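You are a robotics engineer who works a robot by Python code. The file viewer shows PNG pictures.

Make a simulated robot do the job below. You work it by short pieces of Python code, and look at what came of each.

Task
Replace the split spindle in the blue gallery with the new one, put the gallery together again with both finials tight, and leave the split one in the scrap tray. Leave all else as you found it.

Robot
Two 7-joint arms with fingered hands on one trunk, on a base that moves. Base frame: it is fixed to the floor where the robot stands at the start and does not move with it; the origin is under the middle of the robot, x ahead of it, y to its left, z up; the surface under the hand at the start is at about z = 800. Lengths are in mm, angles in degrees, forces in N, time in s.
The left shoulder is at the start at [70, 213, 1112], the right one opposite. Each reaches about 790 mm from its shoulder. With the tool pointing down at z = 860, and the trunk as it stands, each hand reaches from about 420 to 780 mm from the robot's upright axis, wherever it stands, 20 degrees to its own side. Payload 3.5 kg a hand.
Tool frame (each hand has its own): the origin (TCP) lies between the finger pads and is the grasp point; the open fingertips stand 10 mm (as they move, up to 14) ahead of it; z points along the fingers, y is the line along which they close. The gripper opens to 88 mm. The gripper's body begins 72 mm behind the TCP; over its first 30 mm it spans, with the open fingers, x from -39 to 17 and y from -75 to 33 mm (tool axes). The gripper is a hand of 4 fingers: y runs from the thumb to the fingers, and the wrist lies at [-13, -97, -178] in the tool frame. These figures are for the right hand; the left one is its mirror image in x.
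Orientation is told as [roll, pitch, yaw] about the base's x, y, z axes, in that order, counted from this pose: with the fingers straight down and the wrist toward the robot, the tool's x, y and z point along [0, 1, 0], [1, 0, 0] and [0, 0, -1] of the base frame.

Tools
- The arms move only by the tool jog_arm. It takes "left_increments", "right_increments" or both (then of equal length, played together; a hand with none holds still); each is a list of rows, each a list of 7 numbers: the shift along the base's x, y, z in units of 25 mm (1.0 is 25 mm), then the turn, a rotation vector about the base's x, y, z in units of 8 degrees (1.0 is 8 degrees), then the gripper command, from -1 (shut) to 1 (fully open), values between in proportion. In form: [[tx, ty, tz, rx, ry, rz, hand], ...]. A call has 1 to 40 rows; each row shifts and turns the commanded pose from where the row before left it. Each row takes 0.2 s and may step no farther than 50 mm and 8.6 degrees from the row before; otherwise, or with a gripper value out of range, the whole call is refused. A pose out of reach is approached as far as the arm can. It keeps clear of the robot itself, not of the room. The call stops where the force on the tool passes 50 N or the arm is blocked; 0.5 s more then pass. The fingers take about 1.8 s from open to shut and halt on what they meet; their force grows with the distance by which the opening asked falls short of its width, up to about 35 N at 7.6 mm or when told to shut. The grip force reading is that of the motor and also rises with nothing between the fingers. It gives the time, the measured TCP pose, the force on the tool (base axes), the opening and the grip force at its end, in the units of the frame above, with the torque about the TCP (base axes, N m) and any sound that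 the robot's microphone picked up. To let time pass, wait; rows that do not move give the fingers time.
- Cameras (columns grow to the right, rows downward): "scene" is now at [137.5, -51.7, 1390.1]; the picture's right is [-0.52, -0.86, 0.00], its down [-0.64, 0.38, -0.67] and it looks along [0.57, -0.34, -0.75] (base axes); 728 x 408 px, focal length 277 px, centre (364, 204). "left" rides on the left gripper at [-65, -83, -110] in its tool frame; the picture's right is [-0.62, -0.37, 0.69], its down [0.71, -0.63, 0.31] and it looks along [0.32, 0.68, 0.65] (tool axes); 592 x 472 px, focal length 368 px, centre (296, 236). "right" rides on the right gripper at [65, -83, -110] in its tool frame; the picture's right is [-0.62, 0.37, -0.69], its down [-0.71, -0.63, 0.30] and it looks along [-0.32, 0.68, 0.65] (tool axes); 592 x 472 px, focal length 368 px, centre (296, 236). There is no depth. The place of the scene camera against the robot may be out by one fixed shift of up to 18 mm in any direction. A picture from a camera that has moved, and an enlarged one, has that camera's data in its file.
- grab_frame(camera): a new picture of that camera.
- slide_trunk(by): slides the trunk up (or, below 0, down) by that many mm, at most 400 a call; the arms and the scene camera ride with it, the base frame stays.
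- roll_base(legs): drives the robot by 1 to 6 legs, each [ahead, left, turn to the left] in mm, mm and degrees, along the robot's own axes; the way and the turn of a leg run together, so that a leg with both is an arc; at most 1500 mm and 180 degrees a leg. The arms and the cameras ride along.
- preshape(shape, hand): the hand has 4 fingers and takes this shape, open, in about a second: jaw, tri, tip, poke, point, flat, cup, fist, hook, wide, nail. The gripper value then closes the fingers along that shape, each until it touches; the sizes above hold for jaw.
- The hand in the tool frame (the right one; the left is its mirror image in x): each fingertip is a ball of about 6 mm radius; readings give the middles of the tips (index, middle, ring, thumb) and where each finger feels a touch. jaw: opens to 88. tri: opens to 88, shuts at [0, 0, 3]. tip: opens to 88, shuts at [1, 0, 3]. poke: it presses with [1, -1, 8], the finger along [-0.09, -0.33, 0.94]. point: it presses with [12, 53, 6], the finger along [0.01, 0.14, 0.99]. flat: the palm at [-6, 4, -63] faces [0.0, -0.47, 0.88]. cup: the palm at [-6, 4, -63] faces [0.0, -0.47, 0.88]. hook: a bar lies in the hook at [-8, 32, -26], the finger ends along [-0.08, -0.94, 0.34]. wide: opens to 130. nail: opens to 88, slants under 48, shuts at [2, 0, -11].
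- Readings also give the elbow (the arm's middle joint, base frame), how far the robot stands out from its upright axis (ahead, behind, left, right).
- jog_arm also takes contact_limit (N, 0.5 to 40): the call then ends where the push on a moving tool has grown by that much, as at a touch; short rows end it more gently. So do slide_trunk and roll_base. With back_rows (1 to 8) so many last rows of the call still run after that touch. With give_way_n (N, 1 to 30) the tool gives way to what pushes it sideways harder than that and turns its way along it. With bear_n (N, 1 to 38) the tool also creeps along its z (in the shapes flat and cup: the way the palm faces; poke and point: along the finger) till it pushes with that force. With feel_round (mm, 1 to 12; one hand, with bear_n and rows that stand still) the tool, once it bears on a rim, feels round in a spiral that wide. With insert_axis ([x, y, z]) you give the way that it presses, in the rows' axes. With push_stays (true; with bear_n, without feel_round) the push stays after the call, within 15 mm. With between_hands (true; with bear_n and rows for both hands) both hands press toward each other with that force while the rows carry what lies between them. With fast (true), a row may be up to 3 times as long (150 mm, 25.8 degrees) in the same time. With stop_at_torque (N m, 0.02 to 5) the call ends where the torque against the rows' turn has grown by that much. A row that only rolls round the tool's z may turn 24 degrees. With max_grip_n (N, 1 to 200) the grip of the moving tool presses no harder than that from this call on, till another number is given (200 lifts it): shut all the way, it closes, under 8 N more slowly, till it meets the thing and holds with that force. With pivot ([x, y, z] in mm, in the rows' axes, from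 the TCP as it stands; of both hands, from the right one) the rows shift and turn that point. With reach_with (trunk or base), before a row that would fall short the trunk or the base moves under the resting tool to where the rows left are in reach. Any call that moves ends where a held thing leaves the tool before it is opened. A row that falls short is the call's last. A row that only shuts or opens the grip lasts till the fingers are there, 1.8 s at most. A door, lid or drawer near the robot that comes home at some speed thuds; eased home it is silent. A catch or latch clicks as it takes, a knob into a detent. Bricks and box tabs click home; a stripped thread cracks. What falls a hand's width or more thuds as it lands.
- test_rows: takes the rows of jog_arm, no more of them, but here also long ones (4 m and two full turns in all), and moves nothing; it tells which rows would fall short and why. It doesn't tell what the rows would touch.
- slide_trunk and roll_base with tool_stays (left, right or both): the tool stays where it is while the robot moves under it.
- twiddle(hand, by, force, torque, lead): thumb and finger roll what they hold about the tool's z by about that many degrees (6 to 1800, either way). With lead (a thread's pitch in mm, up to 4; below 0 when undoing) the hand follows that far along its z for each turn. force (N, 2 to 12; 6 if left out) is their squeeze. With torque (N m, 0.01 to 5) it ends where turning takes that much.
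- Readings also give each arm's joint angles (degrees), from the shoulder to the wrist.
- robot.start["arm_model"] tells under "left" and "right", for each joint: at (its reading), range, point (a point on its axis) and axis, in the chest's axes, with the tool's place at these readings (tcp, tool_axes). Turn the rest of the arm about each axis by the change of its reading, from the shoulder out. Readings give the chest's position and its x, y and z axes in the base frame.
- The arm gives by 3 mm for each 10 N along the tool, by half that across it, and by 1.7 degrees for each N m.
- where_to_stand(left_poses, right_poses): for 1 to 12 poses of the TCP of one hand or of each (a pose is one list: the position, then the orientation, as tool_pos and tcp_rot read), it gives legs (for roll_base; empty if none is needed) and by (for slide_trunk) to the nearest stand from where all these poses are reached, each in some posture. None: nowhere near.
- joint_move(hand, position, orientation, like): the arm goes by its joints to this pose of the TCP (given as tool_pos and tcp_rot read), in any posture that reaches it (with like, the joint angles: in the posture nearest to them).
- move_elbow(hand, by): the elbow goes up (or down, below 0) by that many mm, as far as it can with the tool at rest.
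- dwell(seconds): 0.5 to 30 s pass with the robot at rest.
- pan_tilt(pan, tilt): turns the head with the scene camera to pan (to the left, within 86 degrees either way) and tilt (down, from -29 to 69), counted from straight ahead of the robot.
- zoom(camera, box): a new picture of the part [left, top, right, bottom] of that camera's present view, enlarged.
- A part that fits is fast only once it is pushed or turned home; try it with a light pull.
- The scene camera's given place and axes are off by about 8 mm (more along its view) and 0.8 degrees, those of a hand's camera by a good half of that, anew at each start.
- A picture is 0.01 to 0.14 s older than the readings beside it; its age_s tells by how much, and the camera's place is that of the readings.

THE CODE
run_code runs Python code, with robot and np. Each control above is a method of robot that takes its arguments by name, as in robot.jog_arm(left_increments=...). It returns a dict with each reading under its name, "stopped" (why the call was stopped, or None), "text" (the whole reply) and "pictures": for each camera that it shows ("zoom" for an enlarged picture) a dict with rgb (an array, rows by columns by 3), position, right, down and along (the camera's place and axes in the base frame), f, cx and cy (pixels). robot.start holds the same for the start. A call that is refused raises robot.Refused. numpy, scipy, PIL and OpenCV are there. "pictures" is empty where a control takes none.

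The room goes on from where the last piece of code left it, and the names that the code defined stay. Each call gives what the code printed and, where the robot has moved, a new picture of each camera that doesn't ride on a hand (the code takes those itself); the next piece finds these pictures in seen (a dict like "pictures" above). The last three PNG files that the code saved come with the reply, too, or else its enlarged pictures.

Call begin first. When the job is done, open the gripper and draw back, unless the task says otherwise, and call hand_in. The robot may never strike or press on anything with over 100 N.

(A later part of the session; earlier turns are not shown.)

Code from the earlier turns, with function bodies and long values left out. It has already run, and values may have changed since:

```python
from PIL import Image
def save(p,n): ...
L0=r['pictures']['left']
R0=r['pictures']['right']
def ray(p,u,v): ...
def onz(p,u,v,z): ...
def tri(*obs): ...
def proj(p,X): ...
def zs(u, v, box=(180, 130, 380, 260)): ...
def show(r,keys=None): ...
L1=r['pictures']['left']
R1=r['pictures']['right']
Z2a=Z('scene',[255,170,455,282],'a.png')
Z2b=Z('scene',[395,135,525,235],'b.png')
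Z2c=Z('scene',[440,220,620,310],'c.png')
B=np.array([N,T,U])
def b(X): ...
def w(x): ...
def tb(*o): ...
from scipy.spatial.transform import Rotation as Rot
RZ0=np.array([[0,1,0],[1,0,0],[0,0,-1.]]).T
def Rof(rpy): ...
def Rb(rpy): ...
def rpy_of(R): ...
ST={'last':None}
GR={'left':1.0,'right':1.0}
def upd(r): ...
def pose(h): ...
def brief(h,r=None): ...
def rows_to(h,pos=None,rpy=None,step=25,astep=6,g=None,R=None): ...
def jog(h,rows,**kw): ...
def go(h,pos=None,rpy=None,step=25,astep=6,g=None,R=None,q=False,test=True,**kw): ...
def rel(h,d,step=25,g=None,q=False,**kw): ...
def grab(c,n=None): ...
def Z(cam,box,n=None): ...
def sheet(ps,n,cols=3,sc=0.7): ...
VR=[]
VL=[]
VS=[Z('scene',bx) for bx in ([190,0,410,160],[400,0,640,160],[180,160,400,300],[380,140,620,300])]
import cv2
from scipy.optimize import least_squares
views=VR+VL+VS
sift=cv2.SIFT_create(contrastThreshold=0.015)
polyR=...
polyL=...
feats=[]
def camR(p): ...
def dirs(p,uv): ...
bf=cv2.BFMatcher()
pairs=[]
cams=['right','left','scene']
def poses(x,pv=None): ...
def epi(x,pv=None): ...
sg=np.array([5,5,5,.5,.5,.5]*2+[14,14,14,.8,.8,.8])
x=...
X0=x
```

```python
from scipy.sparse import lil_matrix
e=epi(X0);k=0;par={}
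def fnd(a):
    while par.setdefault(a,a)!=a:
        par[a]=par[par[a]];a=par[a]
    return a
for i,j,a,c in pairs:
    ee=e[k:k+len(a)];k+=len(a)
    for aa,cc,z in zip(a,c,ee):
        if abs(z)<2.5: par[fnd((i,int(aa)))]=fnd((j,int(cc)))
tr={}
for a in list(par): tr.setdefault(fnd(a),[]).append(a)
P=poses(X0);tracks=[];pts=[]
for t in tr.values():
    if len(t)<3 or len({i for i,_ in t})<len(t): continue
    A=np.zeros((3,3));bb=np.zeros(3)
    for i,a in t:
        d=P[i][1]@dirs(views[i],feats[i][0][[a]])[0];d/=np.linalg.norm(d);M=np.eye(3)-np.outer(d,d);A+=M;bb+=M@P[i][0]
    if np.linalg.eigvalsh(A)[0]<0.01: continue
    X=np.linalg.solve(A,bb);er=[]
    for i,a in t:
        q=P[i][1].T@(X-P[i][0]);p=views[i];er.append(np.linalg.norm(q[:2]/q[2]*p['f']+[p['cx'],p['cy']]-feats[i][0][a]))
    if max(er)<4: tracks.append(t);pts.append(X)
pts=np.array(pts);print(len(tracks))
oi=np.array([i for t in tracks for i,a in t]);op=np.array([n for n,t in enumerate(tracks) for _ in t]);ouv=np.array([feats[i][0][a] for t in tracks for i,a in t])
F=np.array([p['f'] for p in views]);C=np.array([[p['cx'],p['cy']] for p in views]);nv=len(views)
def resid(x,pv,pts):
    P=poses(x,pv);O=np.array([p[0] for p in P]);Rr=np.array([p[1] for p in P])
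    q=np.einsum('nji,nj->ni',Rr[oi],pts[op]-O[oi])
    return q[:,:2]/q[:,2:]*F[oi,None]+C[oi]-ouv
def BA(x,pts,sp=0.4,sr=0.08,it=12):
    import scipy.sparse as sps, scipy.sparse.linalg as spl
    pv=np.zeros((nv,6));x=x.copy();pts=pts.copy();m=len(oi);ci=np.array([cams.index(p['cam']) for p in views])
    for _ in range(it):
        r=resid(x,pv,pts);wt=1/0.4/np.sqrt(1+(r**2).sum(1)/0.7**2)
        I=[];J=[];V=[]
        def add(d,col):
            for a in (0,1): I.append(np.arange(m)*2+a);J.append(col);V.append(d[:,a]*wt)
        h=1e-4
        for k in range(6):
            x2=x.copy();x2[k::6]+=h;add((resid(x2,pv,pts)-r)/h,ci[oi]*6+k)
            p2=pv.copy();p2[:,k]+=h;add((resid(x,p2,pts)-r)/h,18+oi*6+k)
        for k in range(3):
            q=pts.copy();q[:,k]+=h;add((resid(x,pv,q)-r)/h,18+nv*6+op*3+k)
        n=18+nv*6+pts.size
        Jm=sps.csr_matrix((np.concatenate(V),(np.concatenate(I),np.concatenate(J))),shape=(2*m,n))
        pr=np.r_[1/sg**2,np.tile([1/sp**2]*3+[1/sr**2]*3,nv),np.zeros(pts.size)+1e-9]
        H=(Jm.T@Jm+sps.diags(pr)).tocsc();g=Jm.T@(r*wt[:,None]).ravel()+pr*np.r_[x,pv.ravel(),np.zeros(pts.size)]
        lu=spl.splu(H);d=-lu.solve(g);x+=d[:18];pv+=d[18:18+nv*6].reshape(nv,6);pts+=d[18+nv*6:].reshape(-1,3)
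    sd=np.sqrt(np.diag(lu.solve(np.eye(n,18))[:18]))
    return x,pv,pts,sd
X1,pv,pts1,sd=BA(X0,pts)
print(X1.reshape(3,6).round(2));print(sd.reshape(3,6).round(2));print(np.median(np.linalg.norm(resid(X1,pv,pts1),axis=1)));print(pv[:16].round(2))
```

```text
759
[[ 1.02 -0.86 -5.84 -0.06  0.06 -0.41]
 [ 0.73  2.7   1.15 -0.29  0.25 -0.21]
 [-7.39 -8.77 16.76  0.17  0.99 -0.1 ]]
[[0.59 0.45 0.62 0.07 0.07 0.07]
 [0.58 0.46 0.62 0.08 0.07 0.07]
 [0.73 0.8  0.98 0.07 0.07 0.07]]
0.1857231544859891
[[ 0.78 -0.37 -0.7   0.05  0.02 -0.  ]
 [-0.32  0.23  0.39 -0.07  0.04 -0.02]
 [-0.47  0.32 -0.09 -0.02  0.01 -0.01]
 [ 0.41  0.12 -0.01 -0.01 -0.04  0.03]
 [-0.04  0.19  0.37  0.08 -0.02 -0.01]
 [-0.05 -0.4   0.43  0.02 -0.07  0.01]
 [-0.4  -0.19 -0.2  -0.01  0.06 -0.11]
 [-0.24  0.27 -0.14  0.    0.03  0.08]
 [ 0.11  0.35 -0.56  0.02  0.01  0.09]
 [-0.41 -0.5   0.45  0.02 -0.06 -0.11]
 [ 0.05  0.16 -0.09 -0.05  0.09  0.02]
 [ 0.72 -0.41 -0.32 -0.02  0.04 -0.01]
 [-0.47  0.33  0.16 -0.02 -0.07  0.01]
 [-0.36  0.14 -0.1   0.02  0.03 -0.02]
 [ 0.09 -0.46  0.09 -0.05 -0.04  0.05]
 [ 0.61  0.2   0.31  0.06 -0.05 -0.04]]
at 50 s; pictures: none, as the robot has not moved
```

```python
def fix(p,cam=None,k=None):
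    if p.get('fixed'): return p
    c=cams.index(cam or p['cam']);R=camR(p);o=p['position']+R@X1[c*6:c*6+3];R=R@Rot.from_rotvec(np.radians(X1[c*6+3:c*6+6])).as_matrix()
    if k is not None and c<2: o=o+pv[k,:3];R=Rot.from_rotvec(np.radians(pv[k,3:])).as_matrix()@R
    q=dict(p);q.update(position=o,right=R[:,0],down=R[:,1],along=R[:,2],fixed=True,cam=cam or p['cam']);return q
FV=[fix(p,k=k) for k,p in enumerate(views)]
_grab=grab;_Z=Z
def grab(c,n=None): 
    p=fix(_grab(c,n)); p['tcp']=pose(c) if c!='scene' else None; return p
def Z(c,box,n=None): 
    p=fix(_Z(c,box,n)); p['tcp']=pose(c) if c!='scene' else None; return p
a_,b_,c_=[fix(p,'scene') for p in (Z2a,Z2b,Z2c)]
r0,r1,l0,l1=fix(R0,'right'),fix(R1,'right'),fix(L0,'left'),fix(L1,'left')
print('finR',tb((a_,637,75),(r0,268,170),(r1,71,95)))
print('finL',tb((a_,98,72),(l1,369,278)))
print('baseFL top',tb((a_,51,348),(l1,489,433),(l0,444,171)))
print('baseFR top',tb((a_,681,350),(r0,141,277)))
print('railFL top',tb((a_,63,113),(l1,370,309)))
print('railFR top',tb((a_,671,117),(r1,69,149)))
print('split foot',tb((a_,293,182),(r0,117,50),(l1,512,226)))
print('new top',tb((c_,188,158),(r0,224,321),(r1,17,328)))
print('blockhole',tb((c_,229,226),(r0,211,366),(r1,53,376)))
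print('pump top',tb((b_,427,108),(r1,231,146)))
print('pump lug hole',tb((b_,438,174),(r1,193,170)))
print('rod hole',tb((b_,247,44),(r0,344,125),(r1,179,21)))
pb=pts1@B.T
m=(pb[:,0]<780)&(pb[:,1]>-170)&(pb[:,1]<230)
print(pb[m][np.argsort(pb[m][:,2])].round(1))
```

```text
finR (array([ 744. , -143.5,  935.3]), [2.6, 2.0, 0.6])
finL (array([734.4, 174. , 948.9]), [0.0, 0.0])
baseFL top (array([623.2, 208.5, 825. ]), [0.9, 0.4, 1.3])
baseFR top (array([ 603.7, -166.3,  846.2]), [6.8, 6.8])
railFL top (array([734.3, 202.9, 912.1]), [0.3, 0.3])
railFR top (array([ 727.1, -167.9,  914. ]), [4.4, 4.4])
split foot (array([742.5,  70.1, 832.1]), [0.9, 0.2, 0.7])
new top (array([ 610.9, -242.8,  899.5]), [0.5, 0.2, 0.7])
blockhole (array([ 613.3, -293.3,  822.2]), [0.5, 0.3, 0.2])
pump top (array([ 800.2, -246.3,  974.2]), [0.1, 0.1])
pump lug hole (array([ 752.2, -240.4,  971.1]), [0.1, 0.1])
rod hole (array([ 824.2, -146.9,  997.4]), [0.5, 2.2, 1.8])
[[ 607.3  -31.5  798. ]
 [ 606.3 -142.2  799. ]
 [ 606.3   31.1  802.2]
 [ 712.8  223.9  805.2]
 [ 669.2  169.5  805.9]
 [ 620.6  -21.3  806.6]
 [ 582.2   62.3  808.5]
 [ 746.7  162.5  817. ]
 [ 734.6  -87.5  817.6]
 [ 760.1  -31.2  818.5]
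 [ 735.8   19.2  818.6]
 [ 749.2  170.   822.2]
 [ 758.4  212.2  822.4]
 [ 744.4  101.1  823.1]
 [ 619.2 -168.9  825.1]
 [ 731.  -135.1  825.4]
 [ 748.2  111.1  825.5]
 [ 630.5  193.7  826.5]
 [ 676.7  -43.6  826.8]
 [ 638.2  170.8  827.1]
 [ 637.3  180.6  828. ]
 [ 637.2  180.7  828. ]
 [ 678.3   78.4  828. ]
 [ 651.7   89.6  828.1]
 [ 653.    99.9  828.1]
 [ 653.    99.9  828.1]
 [ 682.3   23.5  828.2]
 [ 678.2   78.3  828.3]
 [ 639.9  172.2  828.3]
 [ 685.1  167.8  828.5]
 [ 685.1  167.8  828.5]
 [ 638.7   25.2  828.5]
 [ 672.2  -37.3  828.5]
 [ 661.9  -96.1  828.7]
 [ 638.7   25.2  828.7]
 [ 754.   204.6  828.8]
 [ 691.8   43.9  828.8]
 [ 743.   110.2  830. ]
 [ 750.5  174.6  830.9]
 [ 726.9  169.2  830.9]
 [ 742.3  122.7  831. ]
 [ 740.2   78.2  831.3]
 [ 743.6   24.7  831.9]
 [ 754.   168.1  833. ]
 [ 743.9  -79.8  833.8]
 [ 741.2  122.6  834. ]
 [ 741.7  -92.1  835. ]
 [ 757.5  166.6  835.1]
 [ 747.2  112.3  835.7]
 [ 731.   102.1  835.9]
 [ 756.8 -131.5  837.4]
 [ 755.9    6.5  837.5]
 [ 748.5  168.3  837.9]
 [ 745.6  -43.7  838.8]
 [ 751.1   10.   840.7]
 [ 747.   -27.9  840.8]
 [ 748.1    7.6  841.8]
 [ 748.1  -29.5  842.7]
 [ 748.2 -112.1  843.7]
 [ 737.7  -35.1  844.2]
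 [ 746.4  144.4  845.1]
 [ 747.1  -60.9  845.2]
 [ 743.9  -43.3  845.7]
 [ 743.3  127.7  845.7]
 [ 742.    64.3  845.9]
 [ 759.9  165.7  845.9]
 [ 745.5  -61.2  847.2]
 [ 742.5   23.9  847.4]
 [ 742.4  117.   849. ]
 [ 746.9  113.3  849.3]
 [ 745.7  113.2  849.9]
 [ 741.6  -94.5  852.1]
 [ 745.9    8.   853.7]
 [ 747.5  -41.9  855.5]
 [ 752.5  113.   861.5]
 [ 747.3   17.4  861.5]
 [ 760.4 -133.1  862.7]
 [ 750.5  -28.8  864. ]
 [ 753.7  166.2  866.9]
 [ 743.2  167.8  876.8]
 [ 735.6  -34.7  896.3]
 [ 732.3 -165.7  900.9]
 [ 731.8  179.4  903. ]
 [ 730.9  157.7  906.4]
 [ 734.7 -147.3  912.3]
 [ 740.4  193.3  912.4]
 [ 755.1  -92.4  914.8]
 [ 751.4  -53.8  914.8]
 [ 751.2  -53.7  915. ]
 [ 744.2 -110.4  916.2]
 [ 739.3 -132.   919.9]
 [ 744.4  165.2  923.2]
 [ 734.8 -158.7  928.9]
 [ 747.1  168.4  930.2]
 [ 750.8  162.8  931.5]
 [ 736.7  157.5  939.1]
 [ 743.6  178.7  940. ]]
at 50 s; pictures: none, as the robot has not moved
```

```python
from PIL import ImageDraw
def ortho(p,axis,val,r1,r2,s=3,grid=10,lab=50):
    # axis 'z': columns = -t (r1: t from high to low), rows = n (r2: high to low); axis 'n': columns -t, rows z ; axis 't': columns n, rows z
    W=int(abs(r1[1]-r1[0])*s);H=int(abs(r2[1]-r2[0])*s)
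    a=r1[0]+(np.arange(W)+.5)/s*np.sign(r1[1]-r1[0]);c=r2[0]+(np.arange(H)+.5)/s*np.sign(r2[1]-r2[0])
    A,Cc=np.meshgrid(a,c);V=np.full_like(A,val,dtype=float)
    X={'z':np.stack([Cc,A,V],-1),'n':np.stack([V,A,Cc],-1),'t':np.stack([A,V,Cc],-1)}[axis]@B
    d=X-p['position'];z=d@p['along']
    u=p['cx']+p['f']*(d@p['right'])/z-.5;v=p['cy']+p['f']*(d@p['down'])/z-.5
    im=Image.fromarray(cv2.remap(p['rgb'],u.astype('f4'),v.astype('f4'),cv2.INTER_CUBIC))
    if grid:
        dr=ImageDraw.Draw(im,'RGBA')
        for g in range(int(np.ceil(min(r1)/grid))*grid,int(max(r1))+1,grid):
            x=abs(g-r1[0])*s;dr.line([x,0,x,H],fill=(255,255,0,130 if g%lab==0 else 45))
            if g%lab==0: dr.text((x+2,2),str(g),fill=(255,0,255,255))
        for g in range(int(np.ceil(min(r2)/grid))*grid,int(max(r2))+1,grid):
            y=abs(g-r2[0])*s;dr.line([0,y,W,y],fill=(255,255,0,130 if g%lab==0 else 45))
            if g%lab==0: dr.text((2,y+2),str(g),fill=(255,0,255,255))
    return np.array(im)
ZG=Z('scene',[262,172,452,278])
sheet([ortho(ZG,'z',914,(230,-190),(780,710)),ortho(FV[3],'z',914,(230,-190),(780,710)),ortho(FV[11],'z',914,(230,-190),(780,710)),ortho(FV[4],'z',914,(230,-190),(780,710))],'a.png',cols=1,sc=1)
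sheet([ortho(ZG,'n',745,(230,-190),(965,820)),ortho(FV[5],'n',745,(230,-190),(965,820)),ortho(FV[13],'n',745,(230,-190),(965,820))],'b.png',cols=1,sc=1)
```

```text
at 50 s; pictures: a.png, b.png
```

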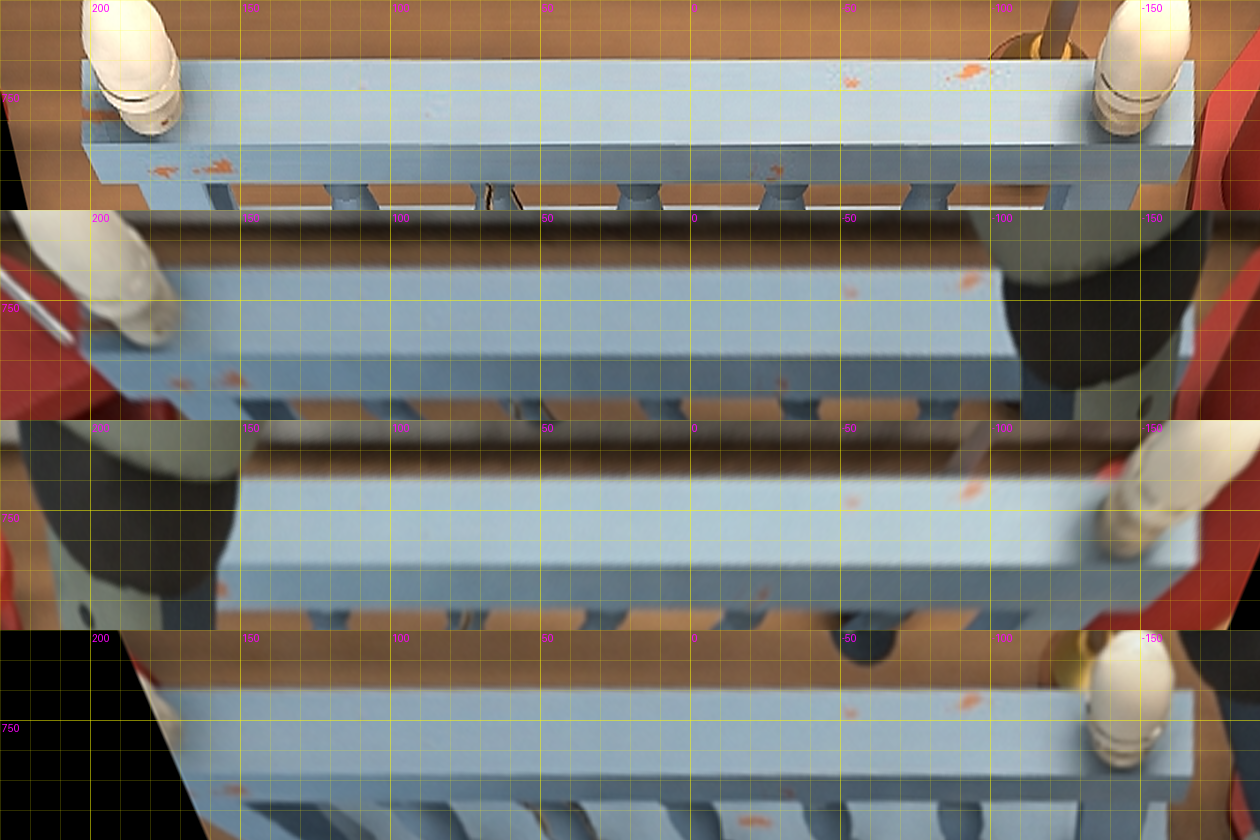

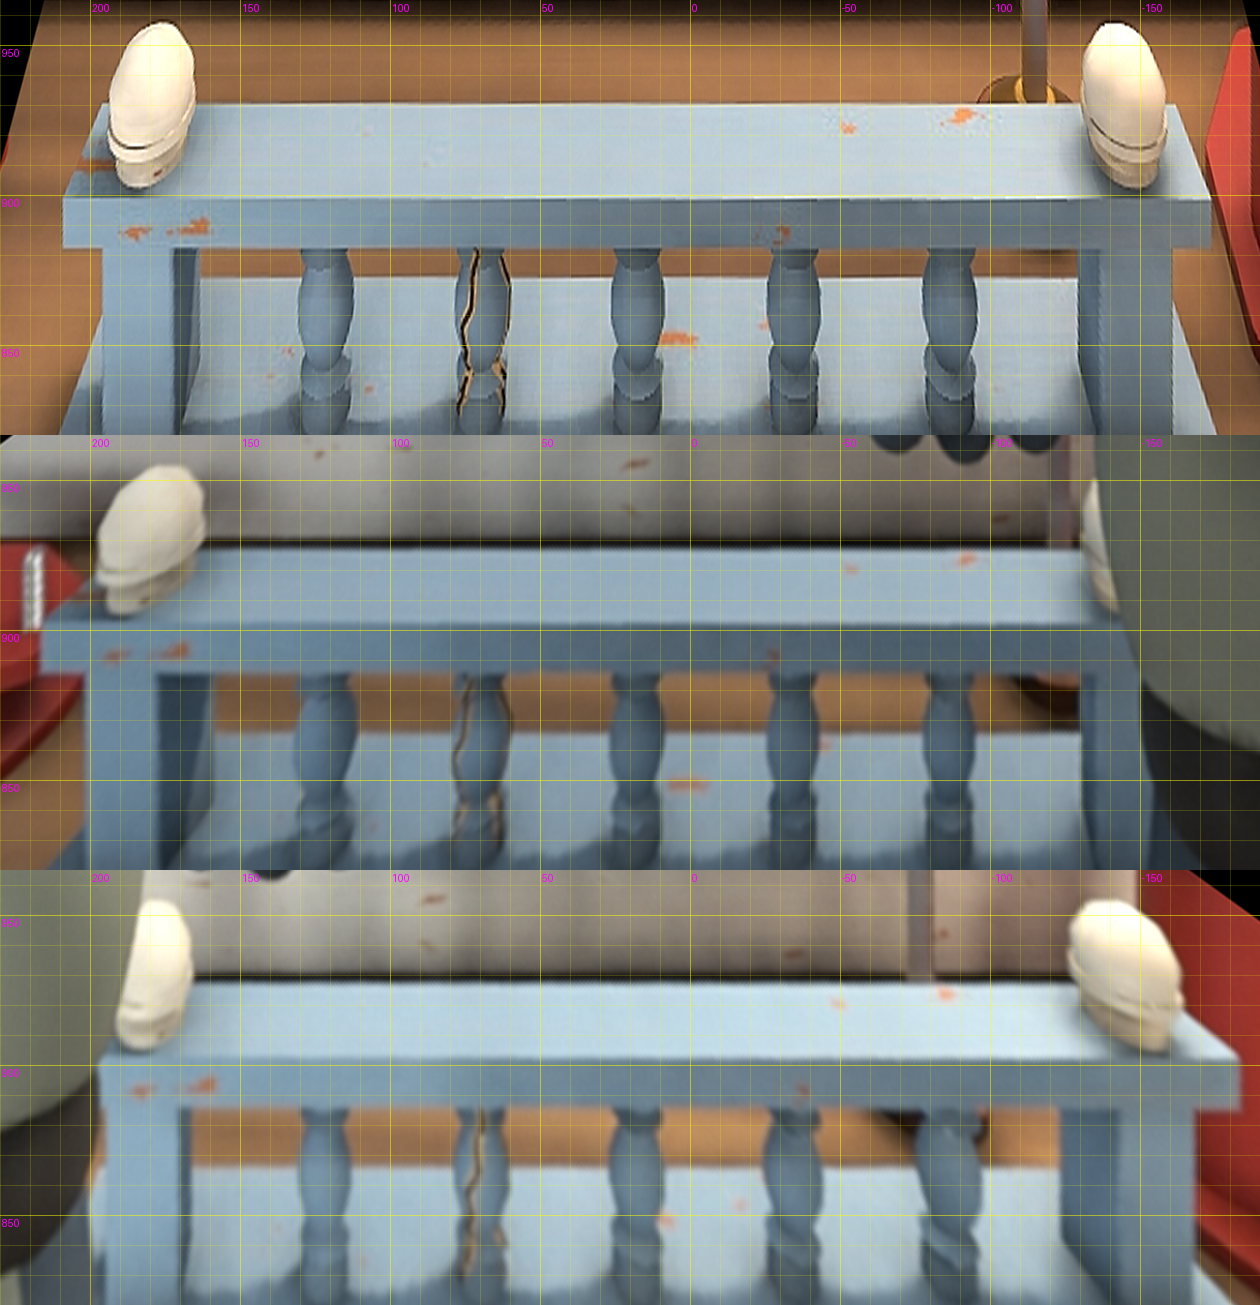

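```python
r=upd(robot.preshape(shape='tip',hand='left')); print(r['left_fingertips'],r['left_opening'])
print(robot.test_rows(left_increments=rows_to('left',[630,200,940],[0,-38,-15]))['text'])
go('left',[600,220,1010],[0,-38,-15])
go('left',[630,200,940],[0,-38,-15]); upd(robot.dwell(seconds=0.5))
p=grab('left','a.png')
u=proj(p,w([746,179.5,925]));print(u)
zf=Z('left',[u[0]-60,u[1]-48,u[0]+60,u[1]+48])
u=proj(p,w([746,80,865]));print(u)
zsp=Z('left',[u[0]-100,u[1]-80,u[0]+100,u[1]+80])
sheet([ortho(zf,'n',746,(210,150),(965,895),s=9,grid=5,lab=10),ortho(zsp,'n',746,(140,50),(910,820),s=7,grid=5,lab=10)],'b.png',cols=2,sc=1)
```

```text
[[0.5, 48.2, 2.3], [8.3, -1.8, -36.9], [21.1, -5.7, -43.9], [-0.2, -50.1, 0.8]] 86.1
left hand would fall short: row 5, 6, 7, 8 (row 5: joint 4 at its end (1 is at the shoulder); short by 20.0 mm and 5.0 degrees; another posture of the arm reaches the last pose; with reach_with the robot looks for a place from which the rows are in reach)
left fingertips at the last pose, as now bent (base frame): [[693.0, 43.0, 970.0], [640.0, 79.0, 970.0], [639.0, 94.0, 973.0], [624.0, 79.0, 910.0]]
left pos [ 588.9  278.1 1036.2] rpy [ -1.3 -18.   -6.8] F [0.9 0.1 0.1] M [0.02 0.04 0.02] open 86.1 gf 0.1 stop None
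   > left hand out of reach, approached as far as the arm can: row 4 (row 4: joint 4 at its end (1 is at the shoulder); short by 11.0 mm and 4.0 degrees)
left pos [ 592.3  275.9 1033.7] rpy [ -1.8 -18.6  -6.7] F [-0.1 -0.4 -0.1] M [-0.    0.01  0.02] open 86.1 gf 0.0 stop None
   > left hand out of reach, approached as far as the arm can: row 1 (row 1: joint 4 at its end (1 is at the shoulder); short by 17.0 mm and 3.0 degrees)
[429.38586041 169.85447528]
[552.60067508 119.01994883]
Traceback (most recent call last):
  File "code15", line 10, in <module>
    zsp=Z('left',[u[0]-100,u[1]-80,u[0]+100,u[1]+80])
  File "code13", line 12, in Z
    p=fix(_Z(c,box,n)); p['tcp']=pose(c) if c!='scene' else None; return p
          ~~^^^^^^^^^
  File "code9", line 48, in Z
    p=robot.zoom(camera=cam,box=[int(x) for x in box])['pictures']['zoom']; p['cam']=cam
      ~~~~~~~~~~^^^^^^^^^^^^^^^^^^^^^^^^^^^^^^^^^^^^^^
Refused: 652 is not a number from 0 to 592
at 54 s; pictures: scene, a.png
```

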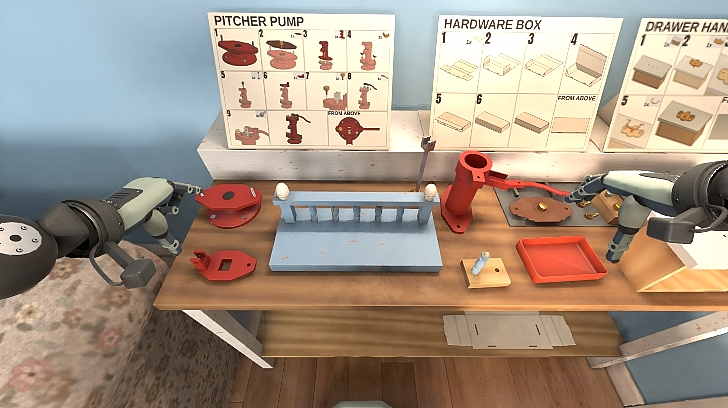

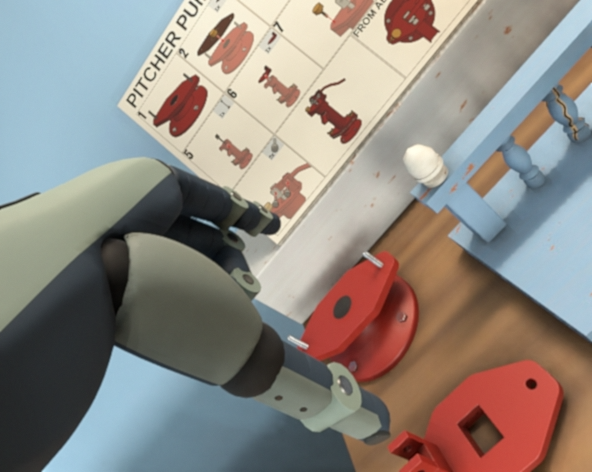

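```python
_go=go
def go(h,pos=None,rpy=None,step=25,astep=6,g=None,R=None,q=False,test=True,**kw):
    rows=rows_to(h,pos,rpy,step,astep,g,R)
    if test:
        t=robot.test_rows(**{h+'_increments':rows})['text']
        if 'fall short' in t and 'would fall short:' in t: raise RuntimeError(t)
    r=jog(h,rows,**kw)
    if not q or r['stopped']: brief(h)
    return r
def ZP(c,X,half=60,n=None,p=None):
    p=p or grab(c); u=proj(p,w(X)); H,W=p['rgb'].shape[:2]; hx=half;hy=half*H/W
    x0=np.clip(u[0]-hx,0,W-2*hx);y0=np.clip(u[1]-hy,0,H-2*hy)
    return Z(c,[x0,y0,x0+2*hx,y0+2*hy],n)
go('left',[650,230,1000],[0,-15,-10])
go('left',[660,210,925],[0,-15,-10]); upd(robot.dwell(seconds=0.5))
p=grab('left','a.png')
zf=ZP('left',[746,179.5,925],60); zsp=ZP('left',[746,95,865],100)
sheet([ortho(zf,'n',746,(210,150),(965,895),s=9,grid=5,lab=10),ortho(zsp,'n',746,(140,50),(910,820),s=7,grid=5,lab=10)],'b.png',cols=2,sc=1)
print(b(p['position']))
```

```text
left pos [ 648.9  224.4 1001.4] rpy [  0.2 -14.9 -10.3] F [-0.2 -0.5  0.7] M [ 0.05  0.   -0.03] open 86.1 gf 0.1 stop None
left pos [659.6 211.6 926.2] rpy [  0.2 -14.9 -10.3] F [-0.2  0.5 -0.1] M [-0.    0.01  0.  ] open 86.1 gf 0.0 stop None
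[ 539.9  166.9 1007.9]
at 57 s; pictures: scene, a.png, b.png
```

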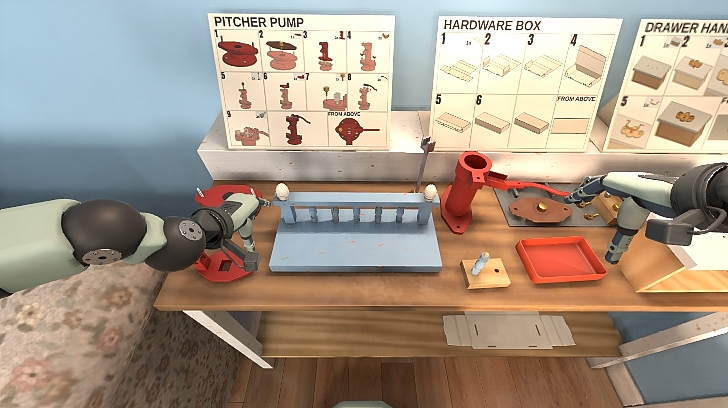

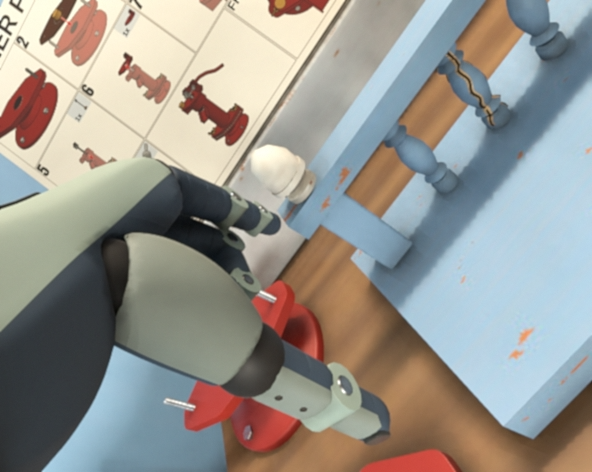

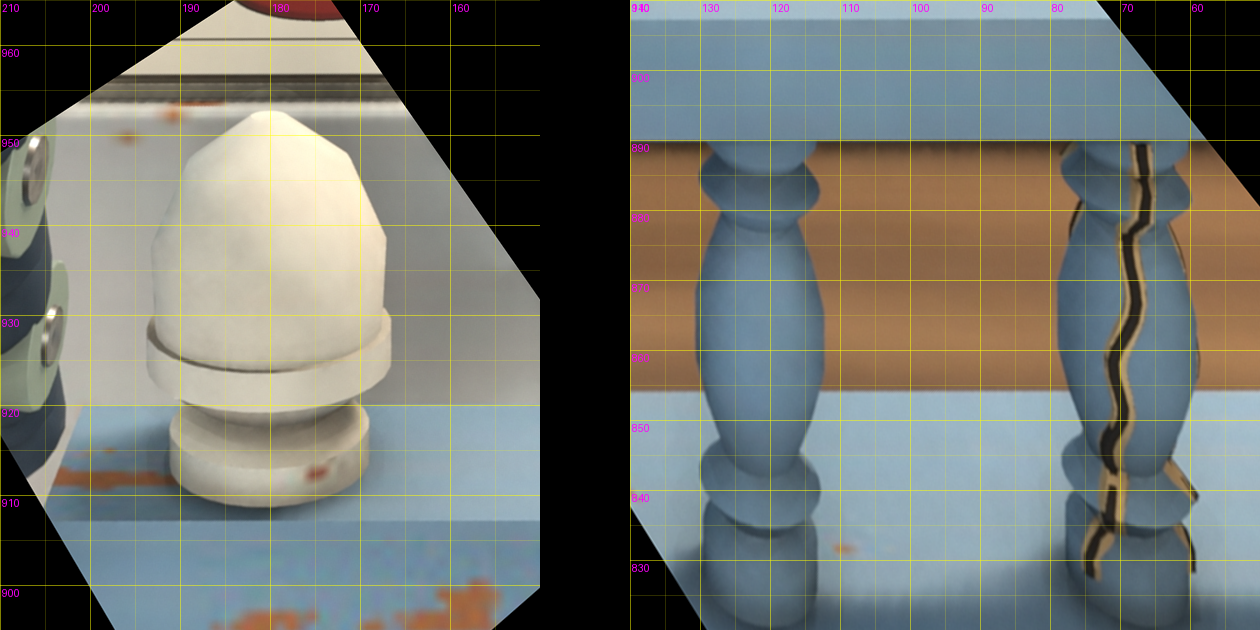

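```python
def gv(mm): return float(np.clip(mm/88*2-1,-1,1))
def settle(h,pos,rpy,n=3,tol=0.5,R=None,**kw):
    for i in range(n):
        p,Rc=pose(h); Rt=Rb(rpy) if R is None else R
        if np.linalg.norm(p-w(pos))<tol and np.degrees(Rot.from_matrix(Rt@Rc.T).magnitude())<0.3: break
        r=go(h,pos,R=Rt,q=True,test=False,**kw)
        if r['stopped']: break
    brief(h)
rel('left',[0,0,75],q=True)
go('left',[746,180,995],[0,0,0],g=gv(50))
settle('left',[746,180,975],[0,0,0])
print(ST['last']['left_fingertips'])
go('left',[746,180,935],[0,0,0],step=8,contact_limit=5)
settle('left',[746,180,935],[0,0,0])
print(ST['last']['text'])
p=grab('left','a.png'); zf=ZP('left',[746,180,930],110,'b.png')
```

```text
left pos [744.8 178.4 994.9] rpy [-0.3  0.   0.1] F [ 0.6 -0.5 -0.4] M [-0.03 -0.01  0.  ] open 51.9 gf 0.1 stop None
left pos [748.  180.3 974.2] rpy [-0.1 -0.3  0.2] F [-0.1 -0.2  1. ] M [-0.03 -0.03 -0.01] open 51.4 gf 0.1 stop None
[[-0.2, 31.3, 4.3], [7.5, -3.2, -40.7], [20.6, -5.5, -46.8], [0.4, -31.9, 2.5]]
left pos [746.5 180.8 937. ] rpy [-0.1 -0.3  0.2] F [0.2 0.  0.8] M [0.01 0.01 0.03] open 51.4 gf 0.0 stop None
left pos [746.3 180.2 935.2] rpy [ 0.  -0.1  0.1] F [-0.4  0.6 -0.3] M [-0.04  0.03 -0.05] open 51.4 gf 0.0 stop None
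clock: 65.3
left_tool_pos: [767.6, 17.1, 935.2]
left_tcp_rot: [0.0, -0.1, -12.2]
left_ft_force: [-0.3, 0.7, -0.3]
left_moment: [-0.03, 0.04, -0.05]
left_opening: 51.4
left_grasp_force: 0.0
left_shape: tip
left_fingertips: [[-0.2, 31.3, 4.3], [7.5, -3.2, -40.7], [20.6, -5.5, -46.8], [0.4, -31.9, 2.5]]
left_joint angles: [121.2, 33.7, 57.2, 100.1, 54.9, 10.8, -25.8]
left_elbow: [533.0, 251.5, 1231.6]
right_tool_pos: [479.4, -427.6, 1066.3]
right_tcp_rot: [0.3, 0.1, -10.9]
right_ft_force: [0.0, 0.3, 0.3]
right_moment: [-0.01, 0.01, 0.0]
right_opening: 87.7
right_grasp_force: 0.1
right_shape: jaw
right_fingertips: [[5.5, 48.6, 1.6], [-8.7, 49.8, 3.5], [-23.5, 50.4, -0.2], [0.7, -50.6, 0.5]]
right_joint angles: [168.6, 73.1, 53.3, 131.7, 84.6, -11.1, -35.2]
right_elbow: [170.0, -535.8, 1213.3]
left joints allow a turn about the tool's z of: [140.0, -90.0]
trunk travel left (down, up): [-675.0, 165.0]
robot x, y, heading: [166.5, -35.3, -11.8]
stands out: [624.0, 265.0, 431.0, 560.0]
chest position: [167.9, -37.2, 1110.6]
chest axes: [[0.9782, -0.2077, -0.0027], [0.2077, 0.9782, 0.0007], [0.0025, -0.0012, 1.0]]
head pan, tilt: [0.1, 50.0]
at 65 s; pictures: scene, a.png, b.png
```

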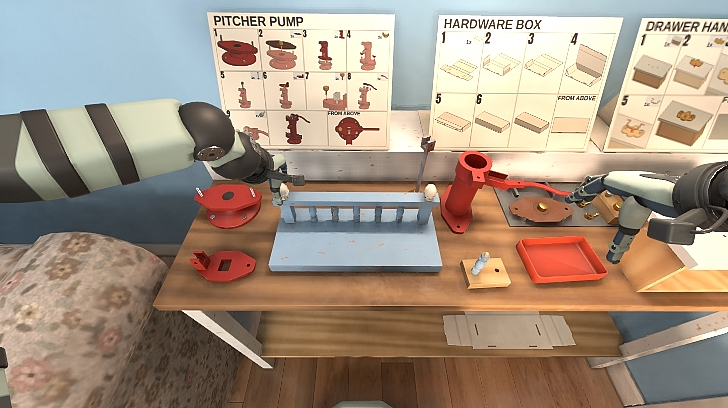

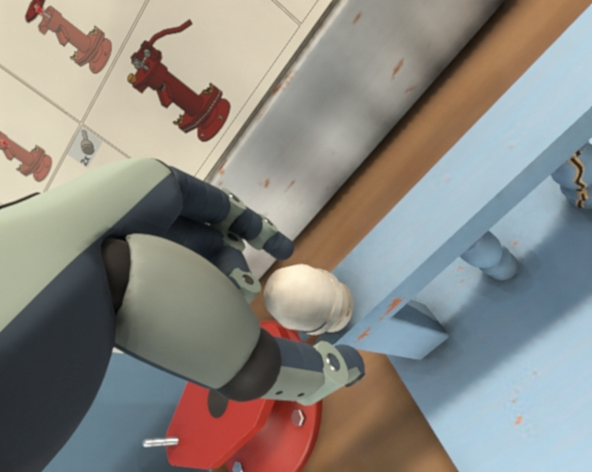

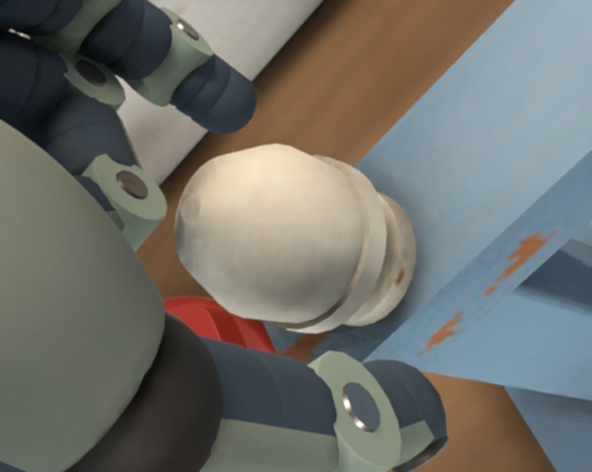

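```python
r=upd(robot.twiddle(hand='left',by=-90,force=8,lead=-1.5)); print(r['text'])
zf2=ZP('left',[746,180,930],110,'b.png'); zs_=ZP('scene',[746,180,925],35,'a.png')
```

```text
clock: 80.7
left_tool_pos: [768.3, 19.3, 934.4]
left_tcp_rot: [0.0, -0.3, 17.7]
left_ft_force: [-1.6, 0.8, -0.1]
left_mean force: [-0.51, 0.03, -0.51]
left_moment: [-0.03, -0.02, 0.02]
left_opening: 25.6
left_grasp_force: 0.1
left_shape: tip
left_fingertips: [[0.6, 19.0, 3.7], [6.4, -2.9, -41.1], [21.1, -5.7, -48.1], [-0.4, -21.2, 3.3]]
left_touch: [-, -, -, [0.5, -15.2, 2.4]]
left_joint angles: [125.8, 16.2, 47.2, 94.1, 64.6, 4.6, 12.0]
left_elbow: [529.5, 168.3, 1261.4]
right_tool_pos: [479.3, -427.9, 1066.2]
right_tcp_rot: [0.4, 0.0, -10.9]
right_ft_force: [-0.8, 0.2, -0.5]
right_mean force: [0.02, -0.12, 0.06]
right_moment: [0.0, -0.02, -0.01]
right_opening: 87.7
right_grasp_force: 0.0
right_shape: jaw
right_fingertips: [[5.5, 48.6, 1.6], [-8.7, 49.8, 3.5], [-23.5, 50.4, -0.2], [0.7, -50.6, 0.5]]
right_joint angles: [168.7, 73.0, 53.3, 131.6, 84.6, -11.1, -35.3]
right_elbow: [170.0, -535.8, 1213.3]
trunk travel left (down, up): [-674.0, 166.0]
robot x, y, heading: [166.5, -35.3, -11.8]
stands out: [619.0, 265.0, 346.0, 561.0]
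chest position: [167.8, -37.5, 1110.2]
chest axes: [[0.9782, -0.2076, -0.0026], [0.2076, 0.9782, 0.001], [0.0023, -0.0016, 1.0]]
head pan, tilt: [0.1, 50.0]
fingers rolled: -90.0
strokes: 2
at 81 s; pictures: scene, b.png, a.png
```

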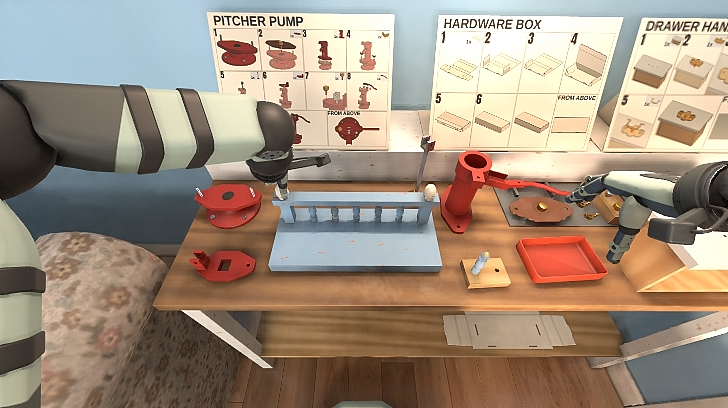

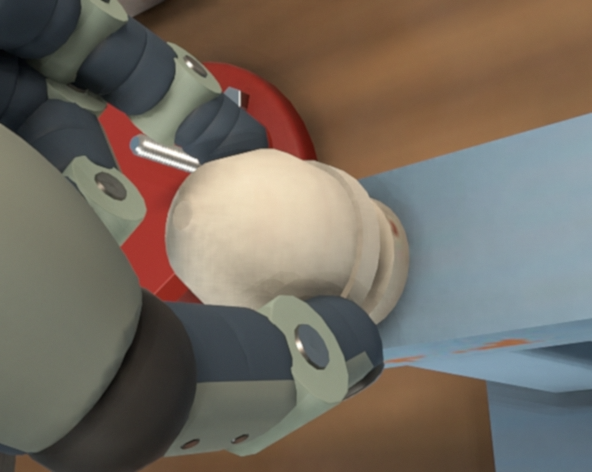

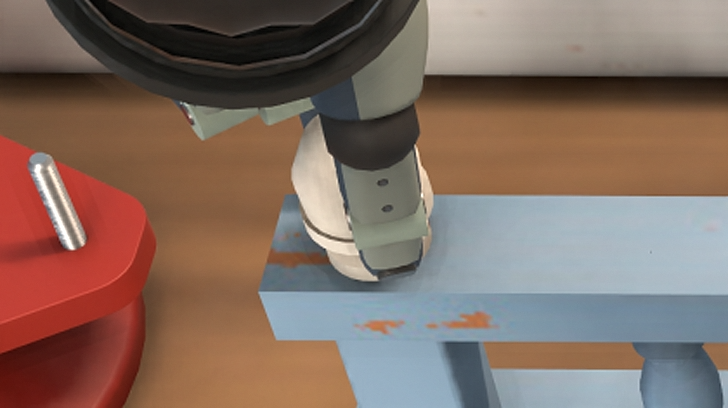

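```python
GR['left']=gv(38)
jog('left',[[0,0,0,0,0,0,GR['left']]]*2)
go('left',[746,180,935.4],[0,0,0],q=True); settle('left',[746,180,935.4],[0,0,0])
z0=ZP('left',[746,180,930],110)
r=upd(robot.twiddle(hand='left',by=-360,force=8,lead=-1.5)); brief('left')
jog('left',[[0,0,0,0,0,0,GR['left']]]*2)
go('left',[746,180,936.5],[0,0,0],q=True); settle('left',[746,180,936.5],[0,0,0])
z1=ZP('left',[746,180,930],110)
sheet([ortho(q,'n',746,(210,150),(975,895),s=7,grid=5,lab=10) for q in (zf,z0,z1)],'a.png',sc=1)
sheet([z0,z1],'b.png',cols=2,sc=1)
```

```text
left pos [745.2 179.8 934.9] rpy [ 0.2 -0.2 -0.1] F [-0.4  0.6  0. ] M [ 0.05  0.   -0.02] open 36.8 gf 0.0 stop None
left pos [744.5 180.7 936. ] rpy [ 0.  -0.4  0.2] F [-0.2  0.6  0.2] M [ 0.01 -0.02  0.  ] open 28.0 gf 0.1 stop None
   > left_mean force: [-0.11, -0.17, -0.51]
   > right_mean force: [-0.17, 0.02, 0.17]
   > fingers rolled: -360.0
   > strokes: 3
left pos [747.2 180.  935.5] rpy [-0.3  0.   0.2] F [-0.1  0.3  0.6] M [ 0.    0.   -0.02] open 36.9 gf 0.0 stop None
at 123 s; pictures: scene, a.png, b.png
```

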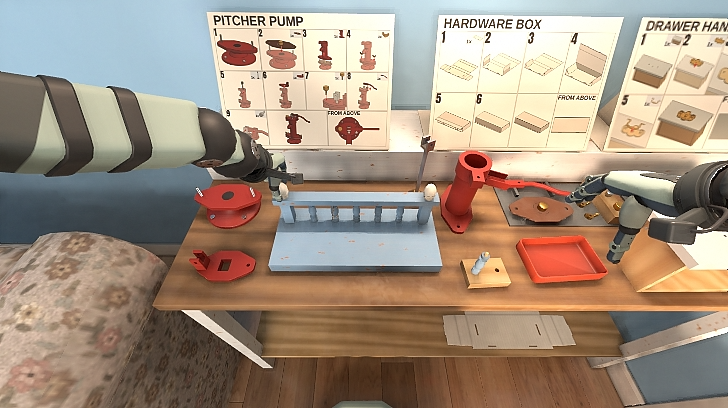

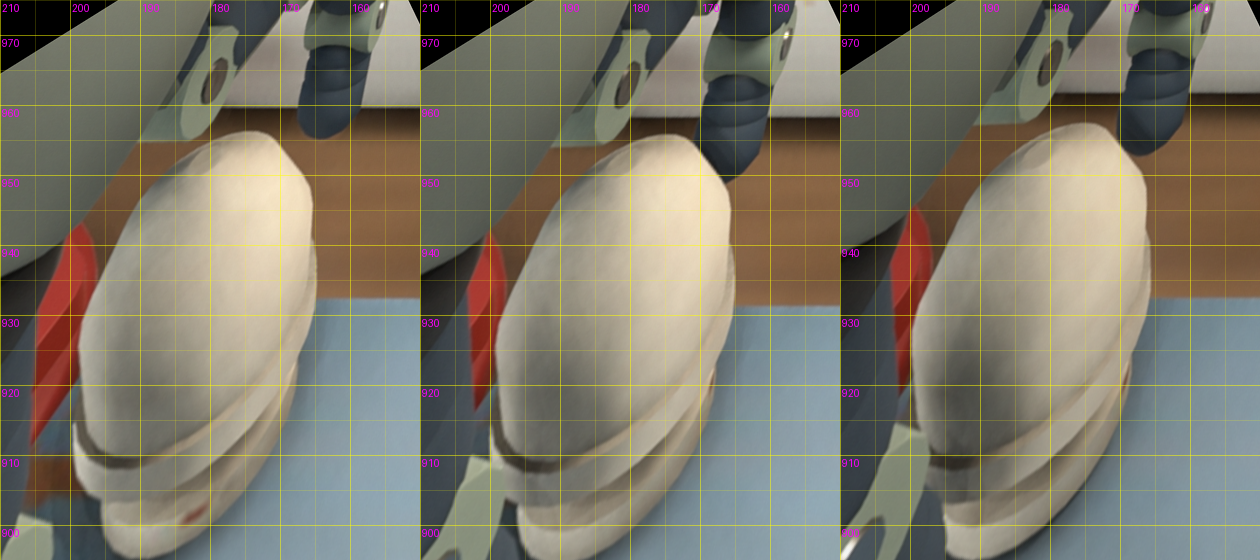

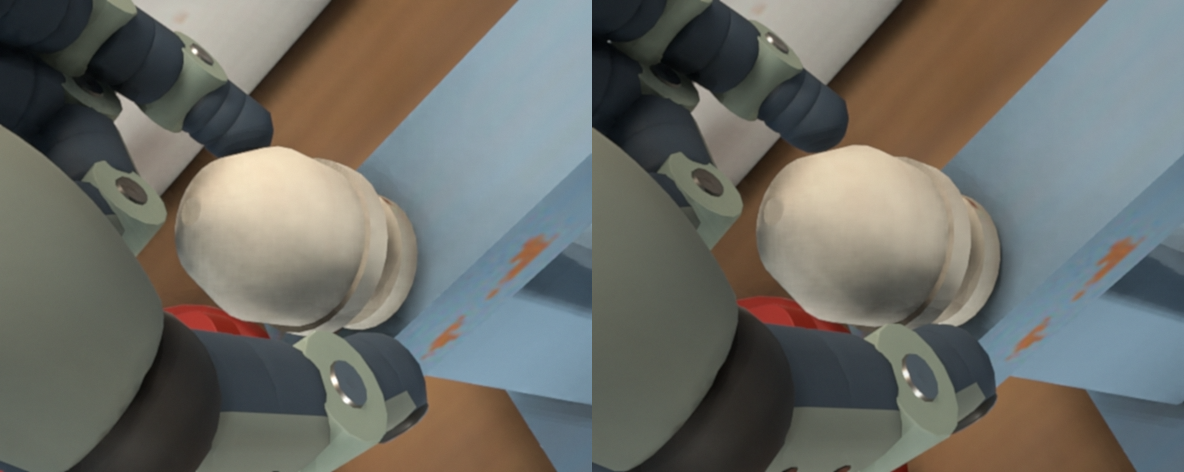

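```python
r=upd(robot.twiddle(hand='left',by=-720,force=8,lead=-1.5)); brief('left')
z2=ZP('left',[746,180,930],110); zs2=ZP('scene',[746,180,925],35,'c.png')
sheet([ortho(q,'n',746,(210,150),(975,885),s=7,grid=5,lab=10) for q in (zf,z1,z2)],'a.png',sc=1)
sheet([z1,z2],'b.png',cols=2,sc=1)
```

```text
left pos [746.2 182.2 937.8] rpy [-0.5 -0.8  0.4] F [ 0.4  0.4 -0.4] M [-0.02 -0.04  0.  ] open 27.7 gf 0.0 stop None
   > left_mean force: [-0.14, -0.23, -0.42]
   > right_mean force: [-0.01, 0.15, -0.04]
   > fingers rolled: -720.0
   > strokes: 5
at 188 s; pictures: scene, c.png, a.png, b.png
```

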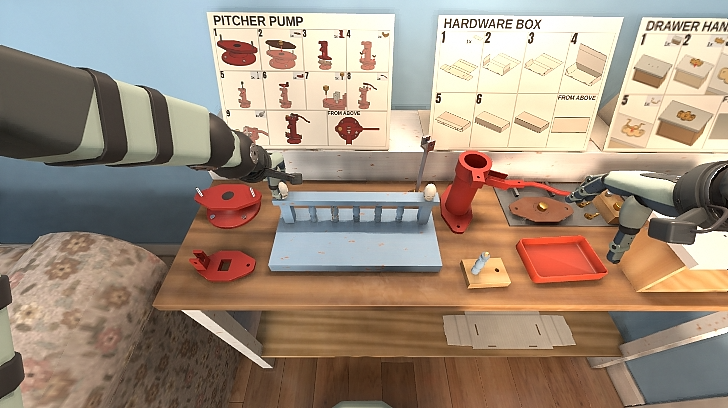

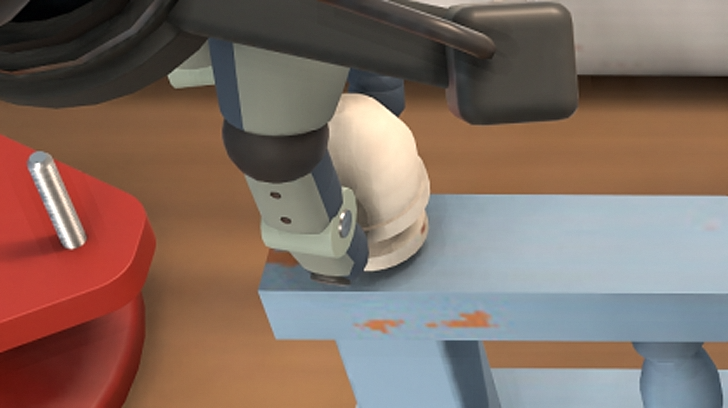

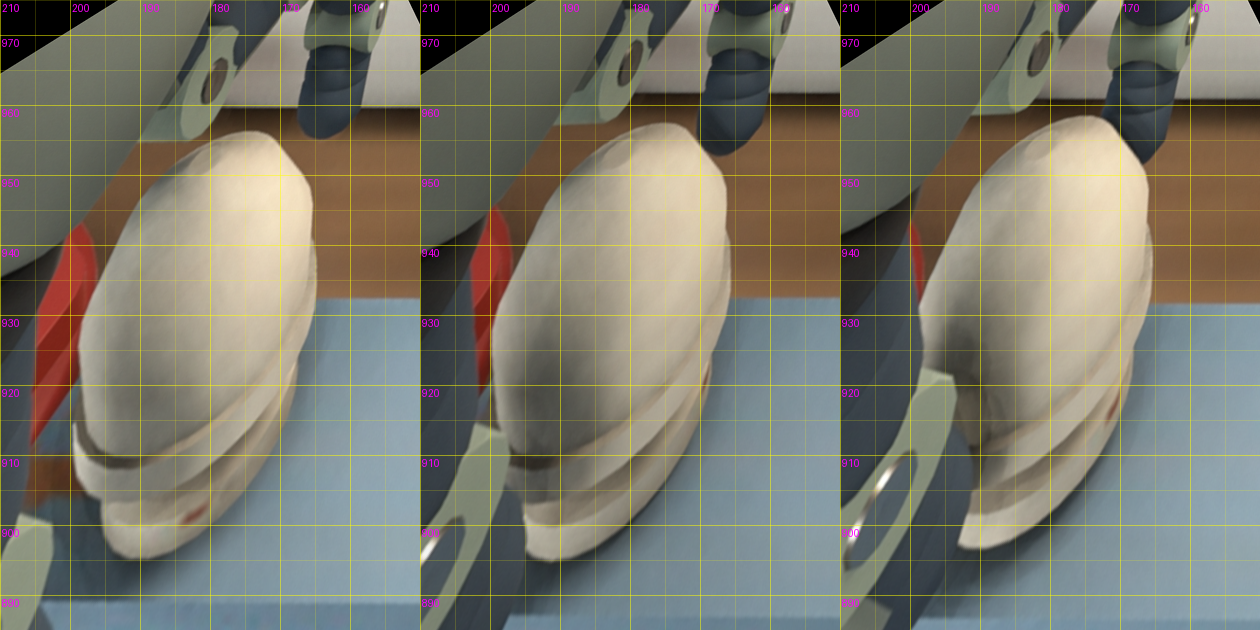

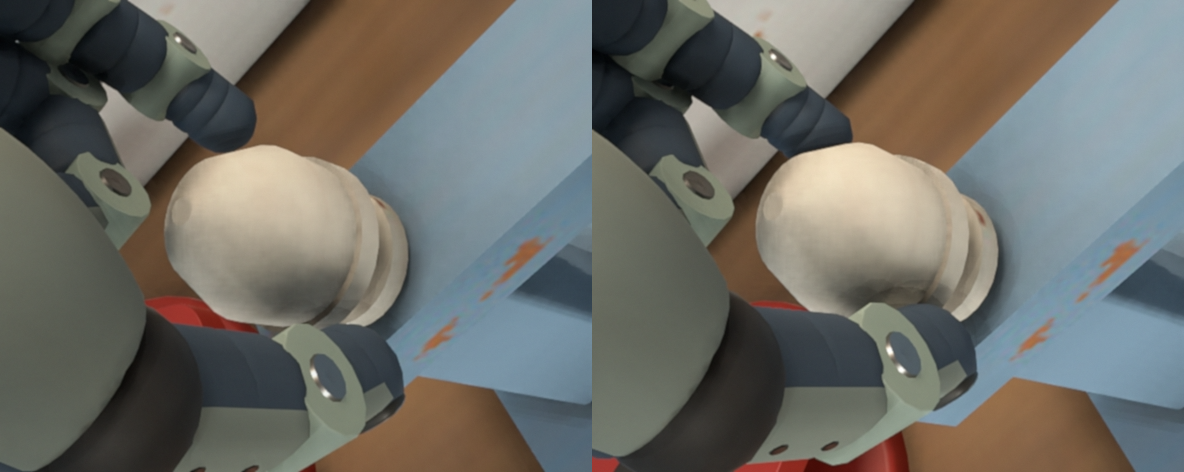

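```python
jog('left',[[0,0,0,0,0,0,gv(38)]]*2)
settle('left',[746,180,938],[0,0,0])
r=upd(robot.twiddle(hand='left',by=-1080,force=8,lead=-1.0)); brief('left')
z3=ZP('left',[746,180,930],110,'b.png'); zs3=ZP('scene',[746,180,925],35,'c.png')
```

```text
left pos [746.7 180.  938.9] rpy [-0.3  0.  -0. ] F [ 0.1 -0.7 -0.4] M [-0.   -0.03  0.01] open 33.6 gf 0.1 stop None
left pos [745.8 187.2 942.3] rpy [ 0.1 -0.8 -9. ] F [ 1.5  1.9 -0.7] M [ 0.   -0.02  0.05] open 0.2 gf 7.7 stop the grip shut on nothing
   > left_mean force: [1.62, 2.0, 0.01]
   > right_mean force: [0.0, 0.04, 0.14]
   > fingers rolled: -493.0
   > strokes: 6
   > stopped: the grip shut on nothing
at 269 s; pictures: scene, b.png, c.png
```

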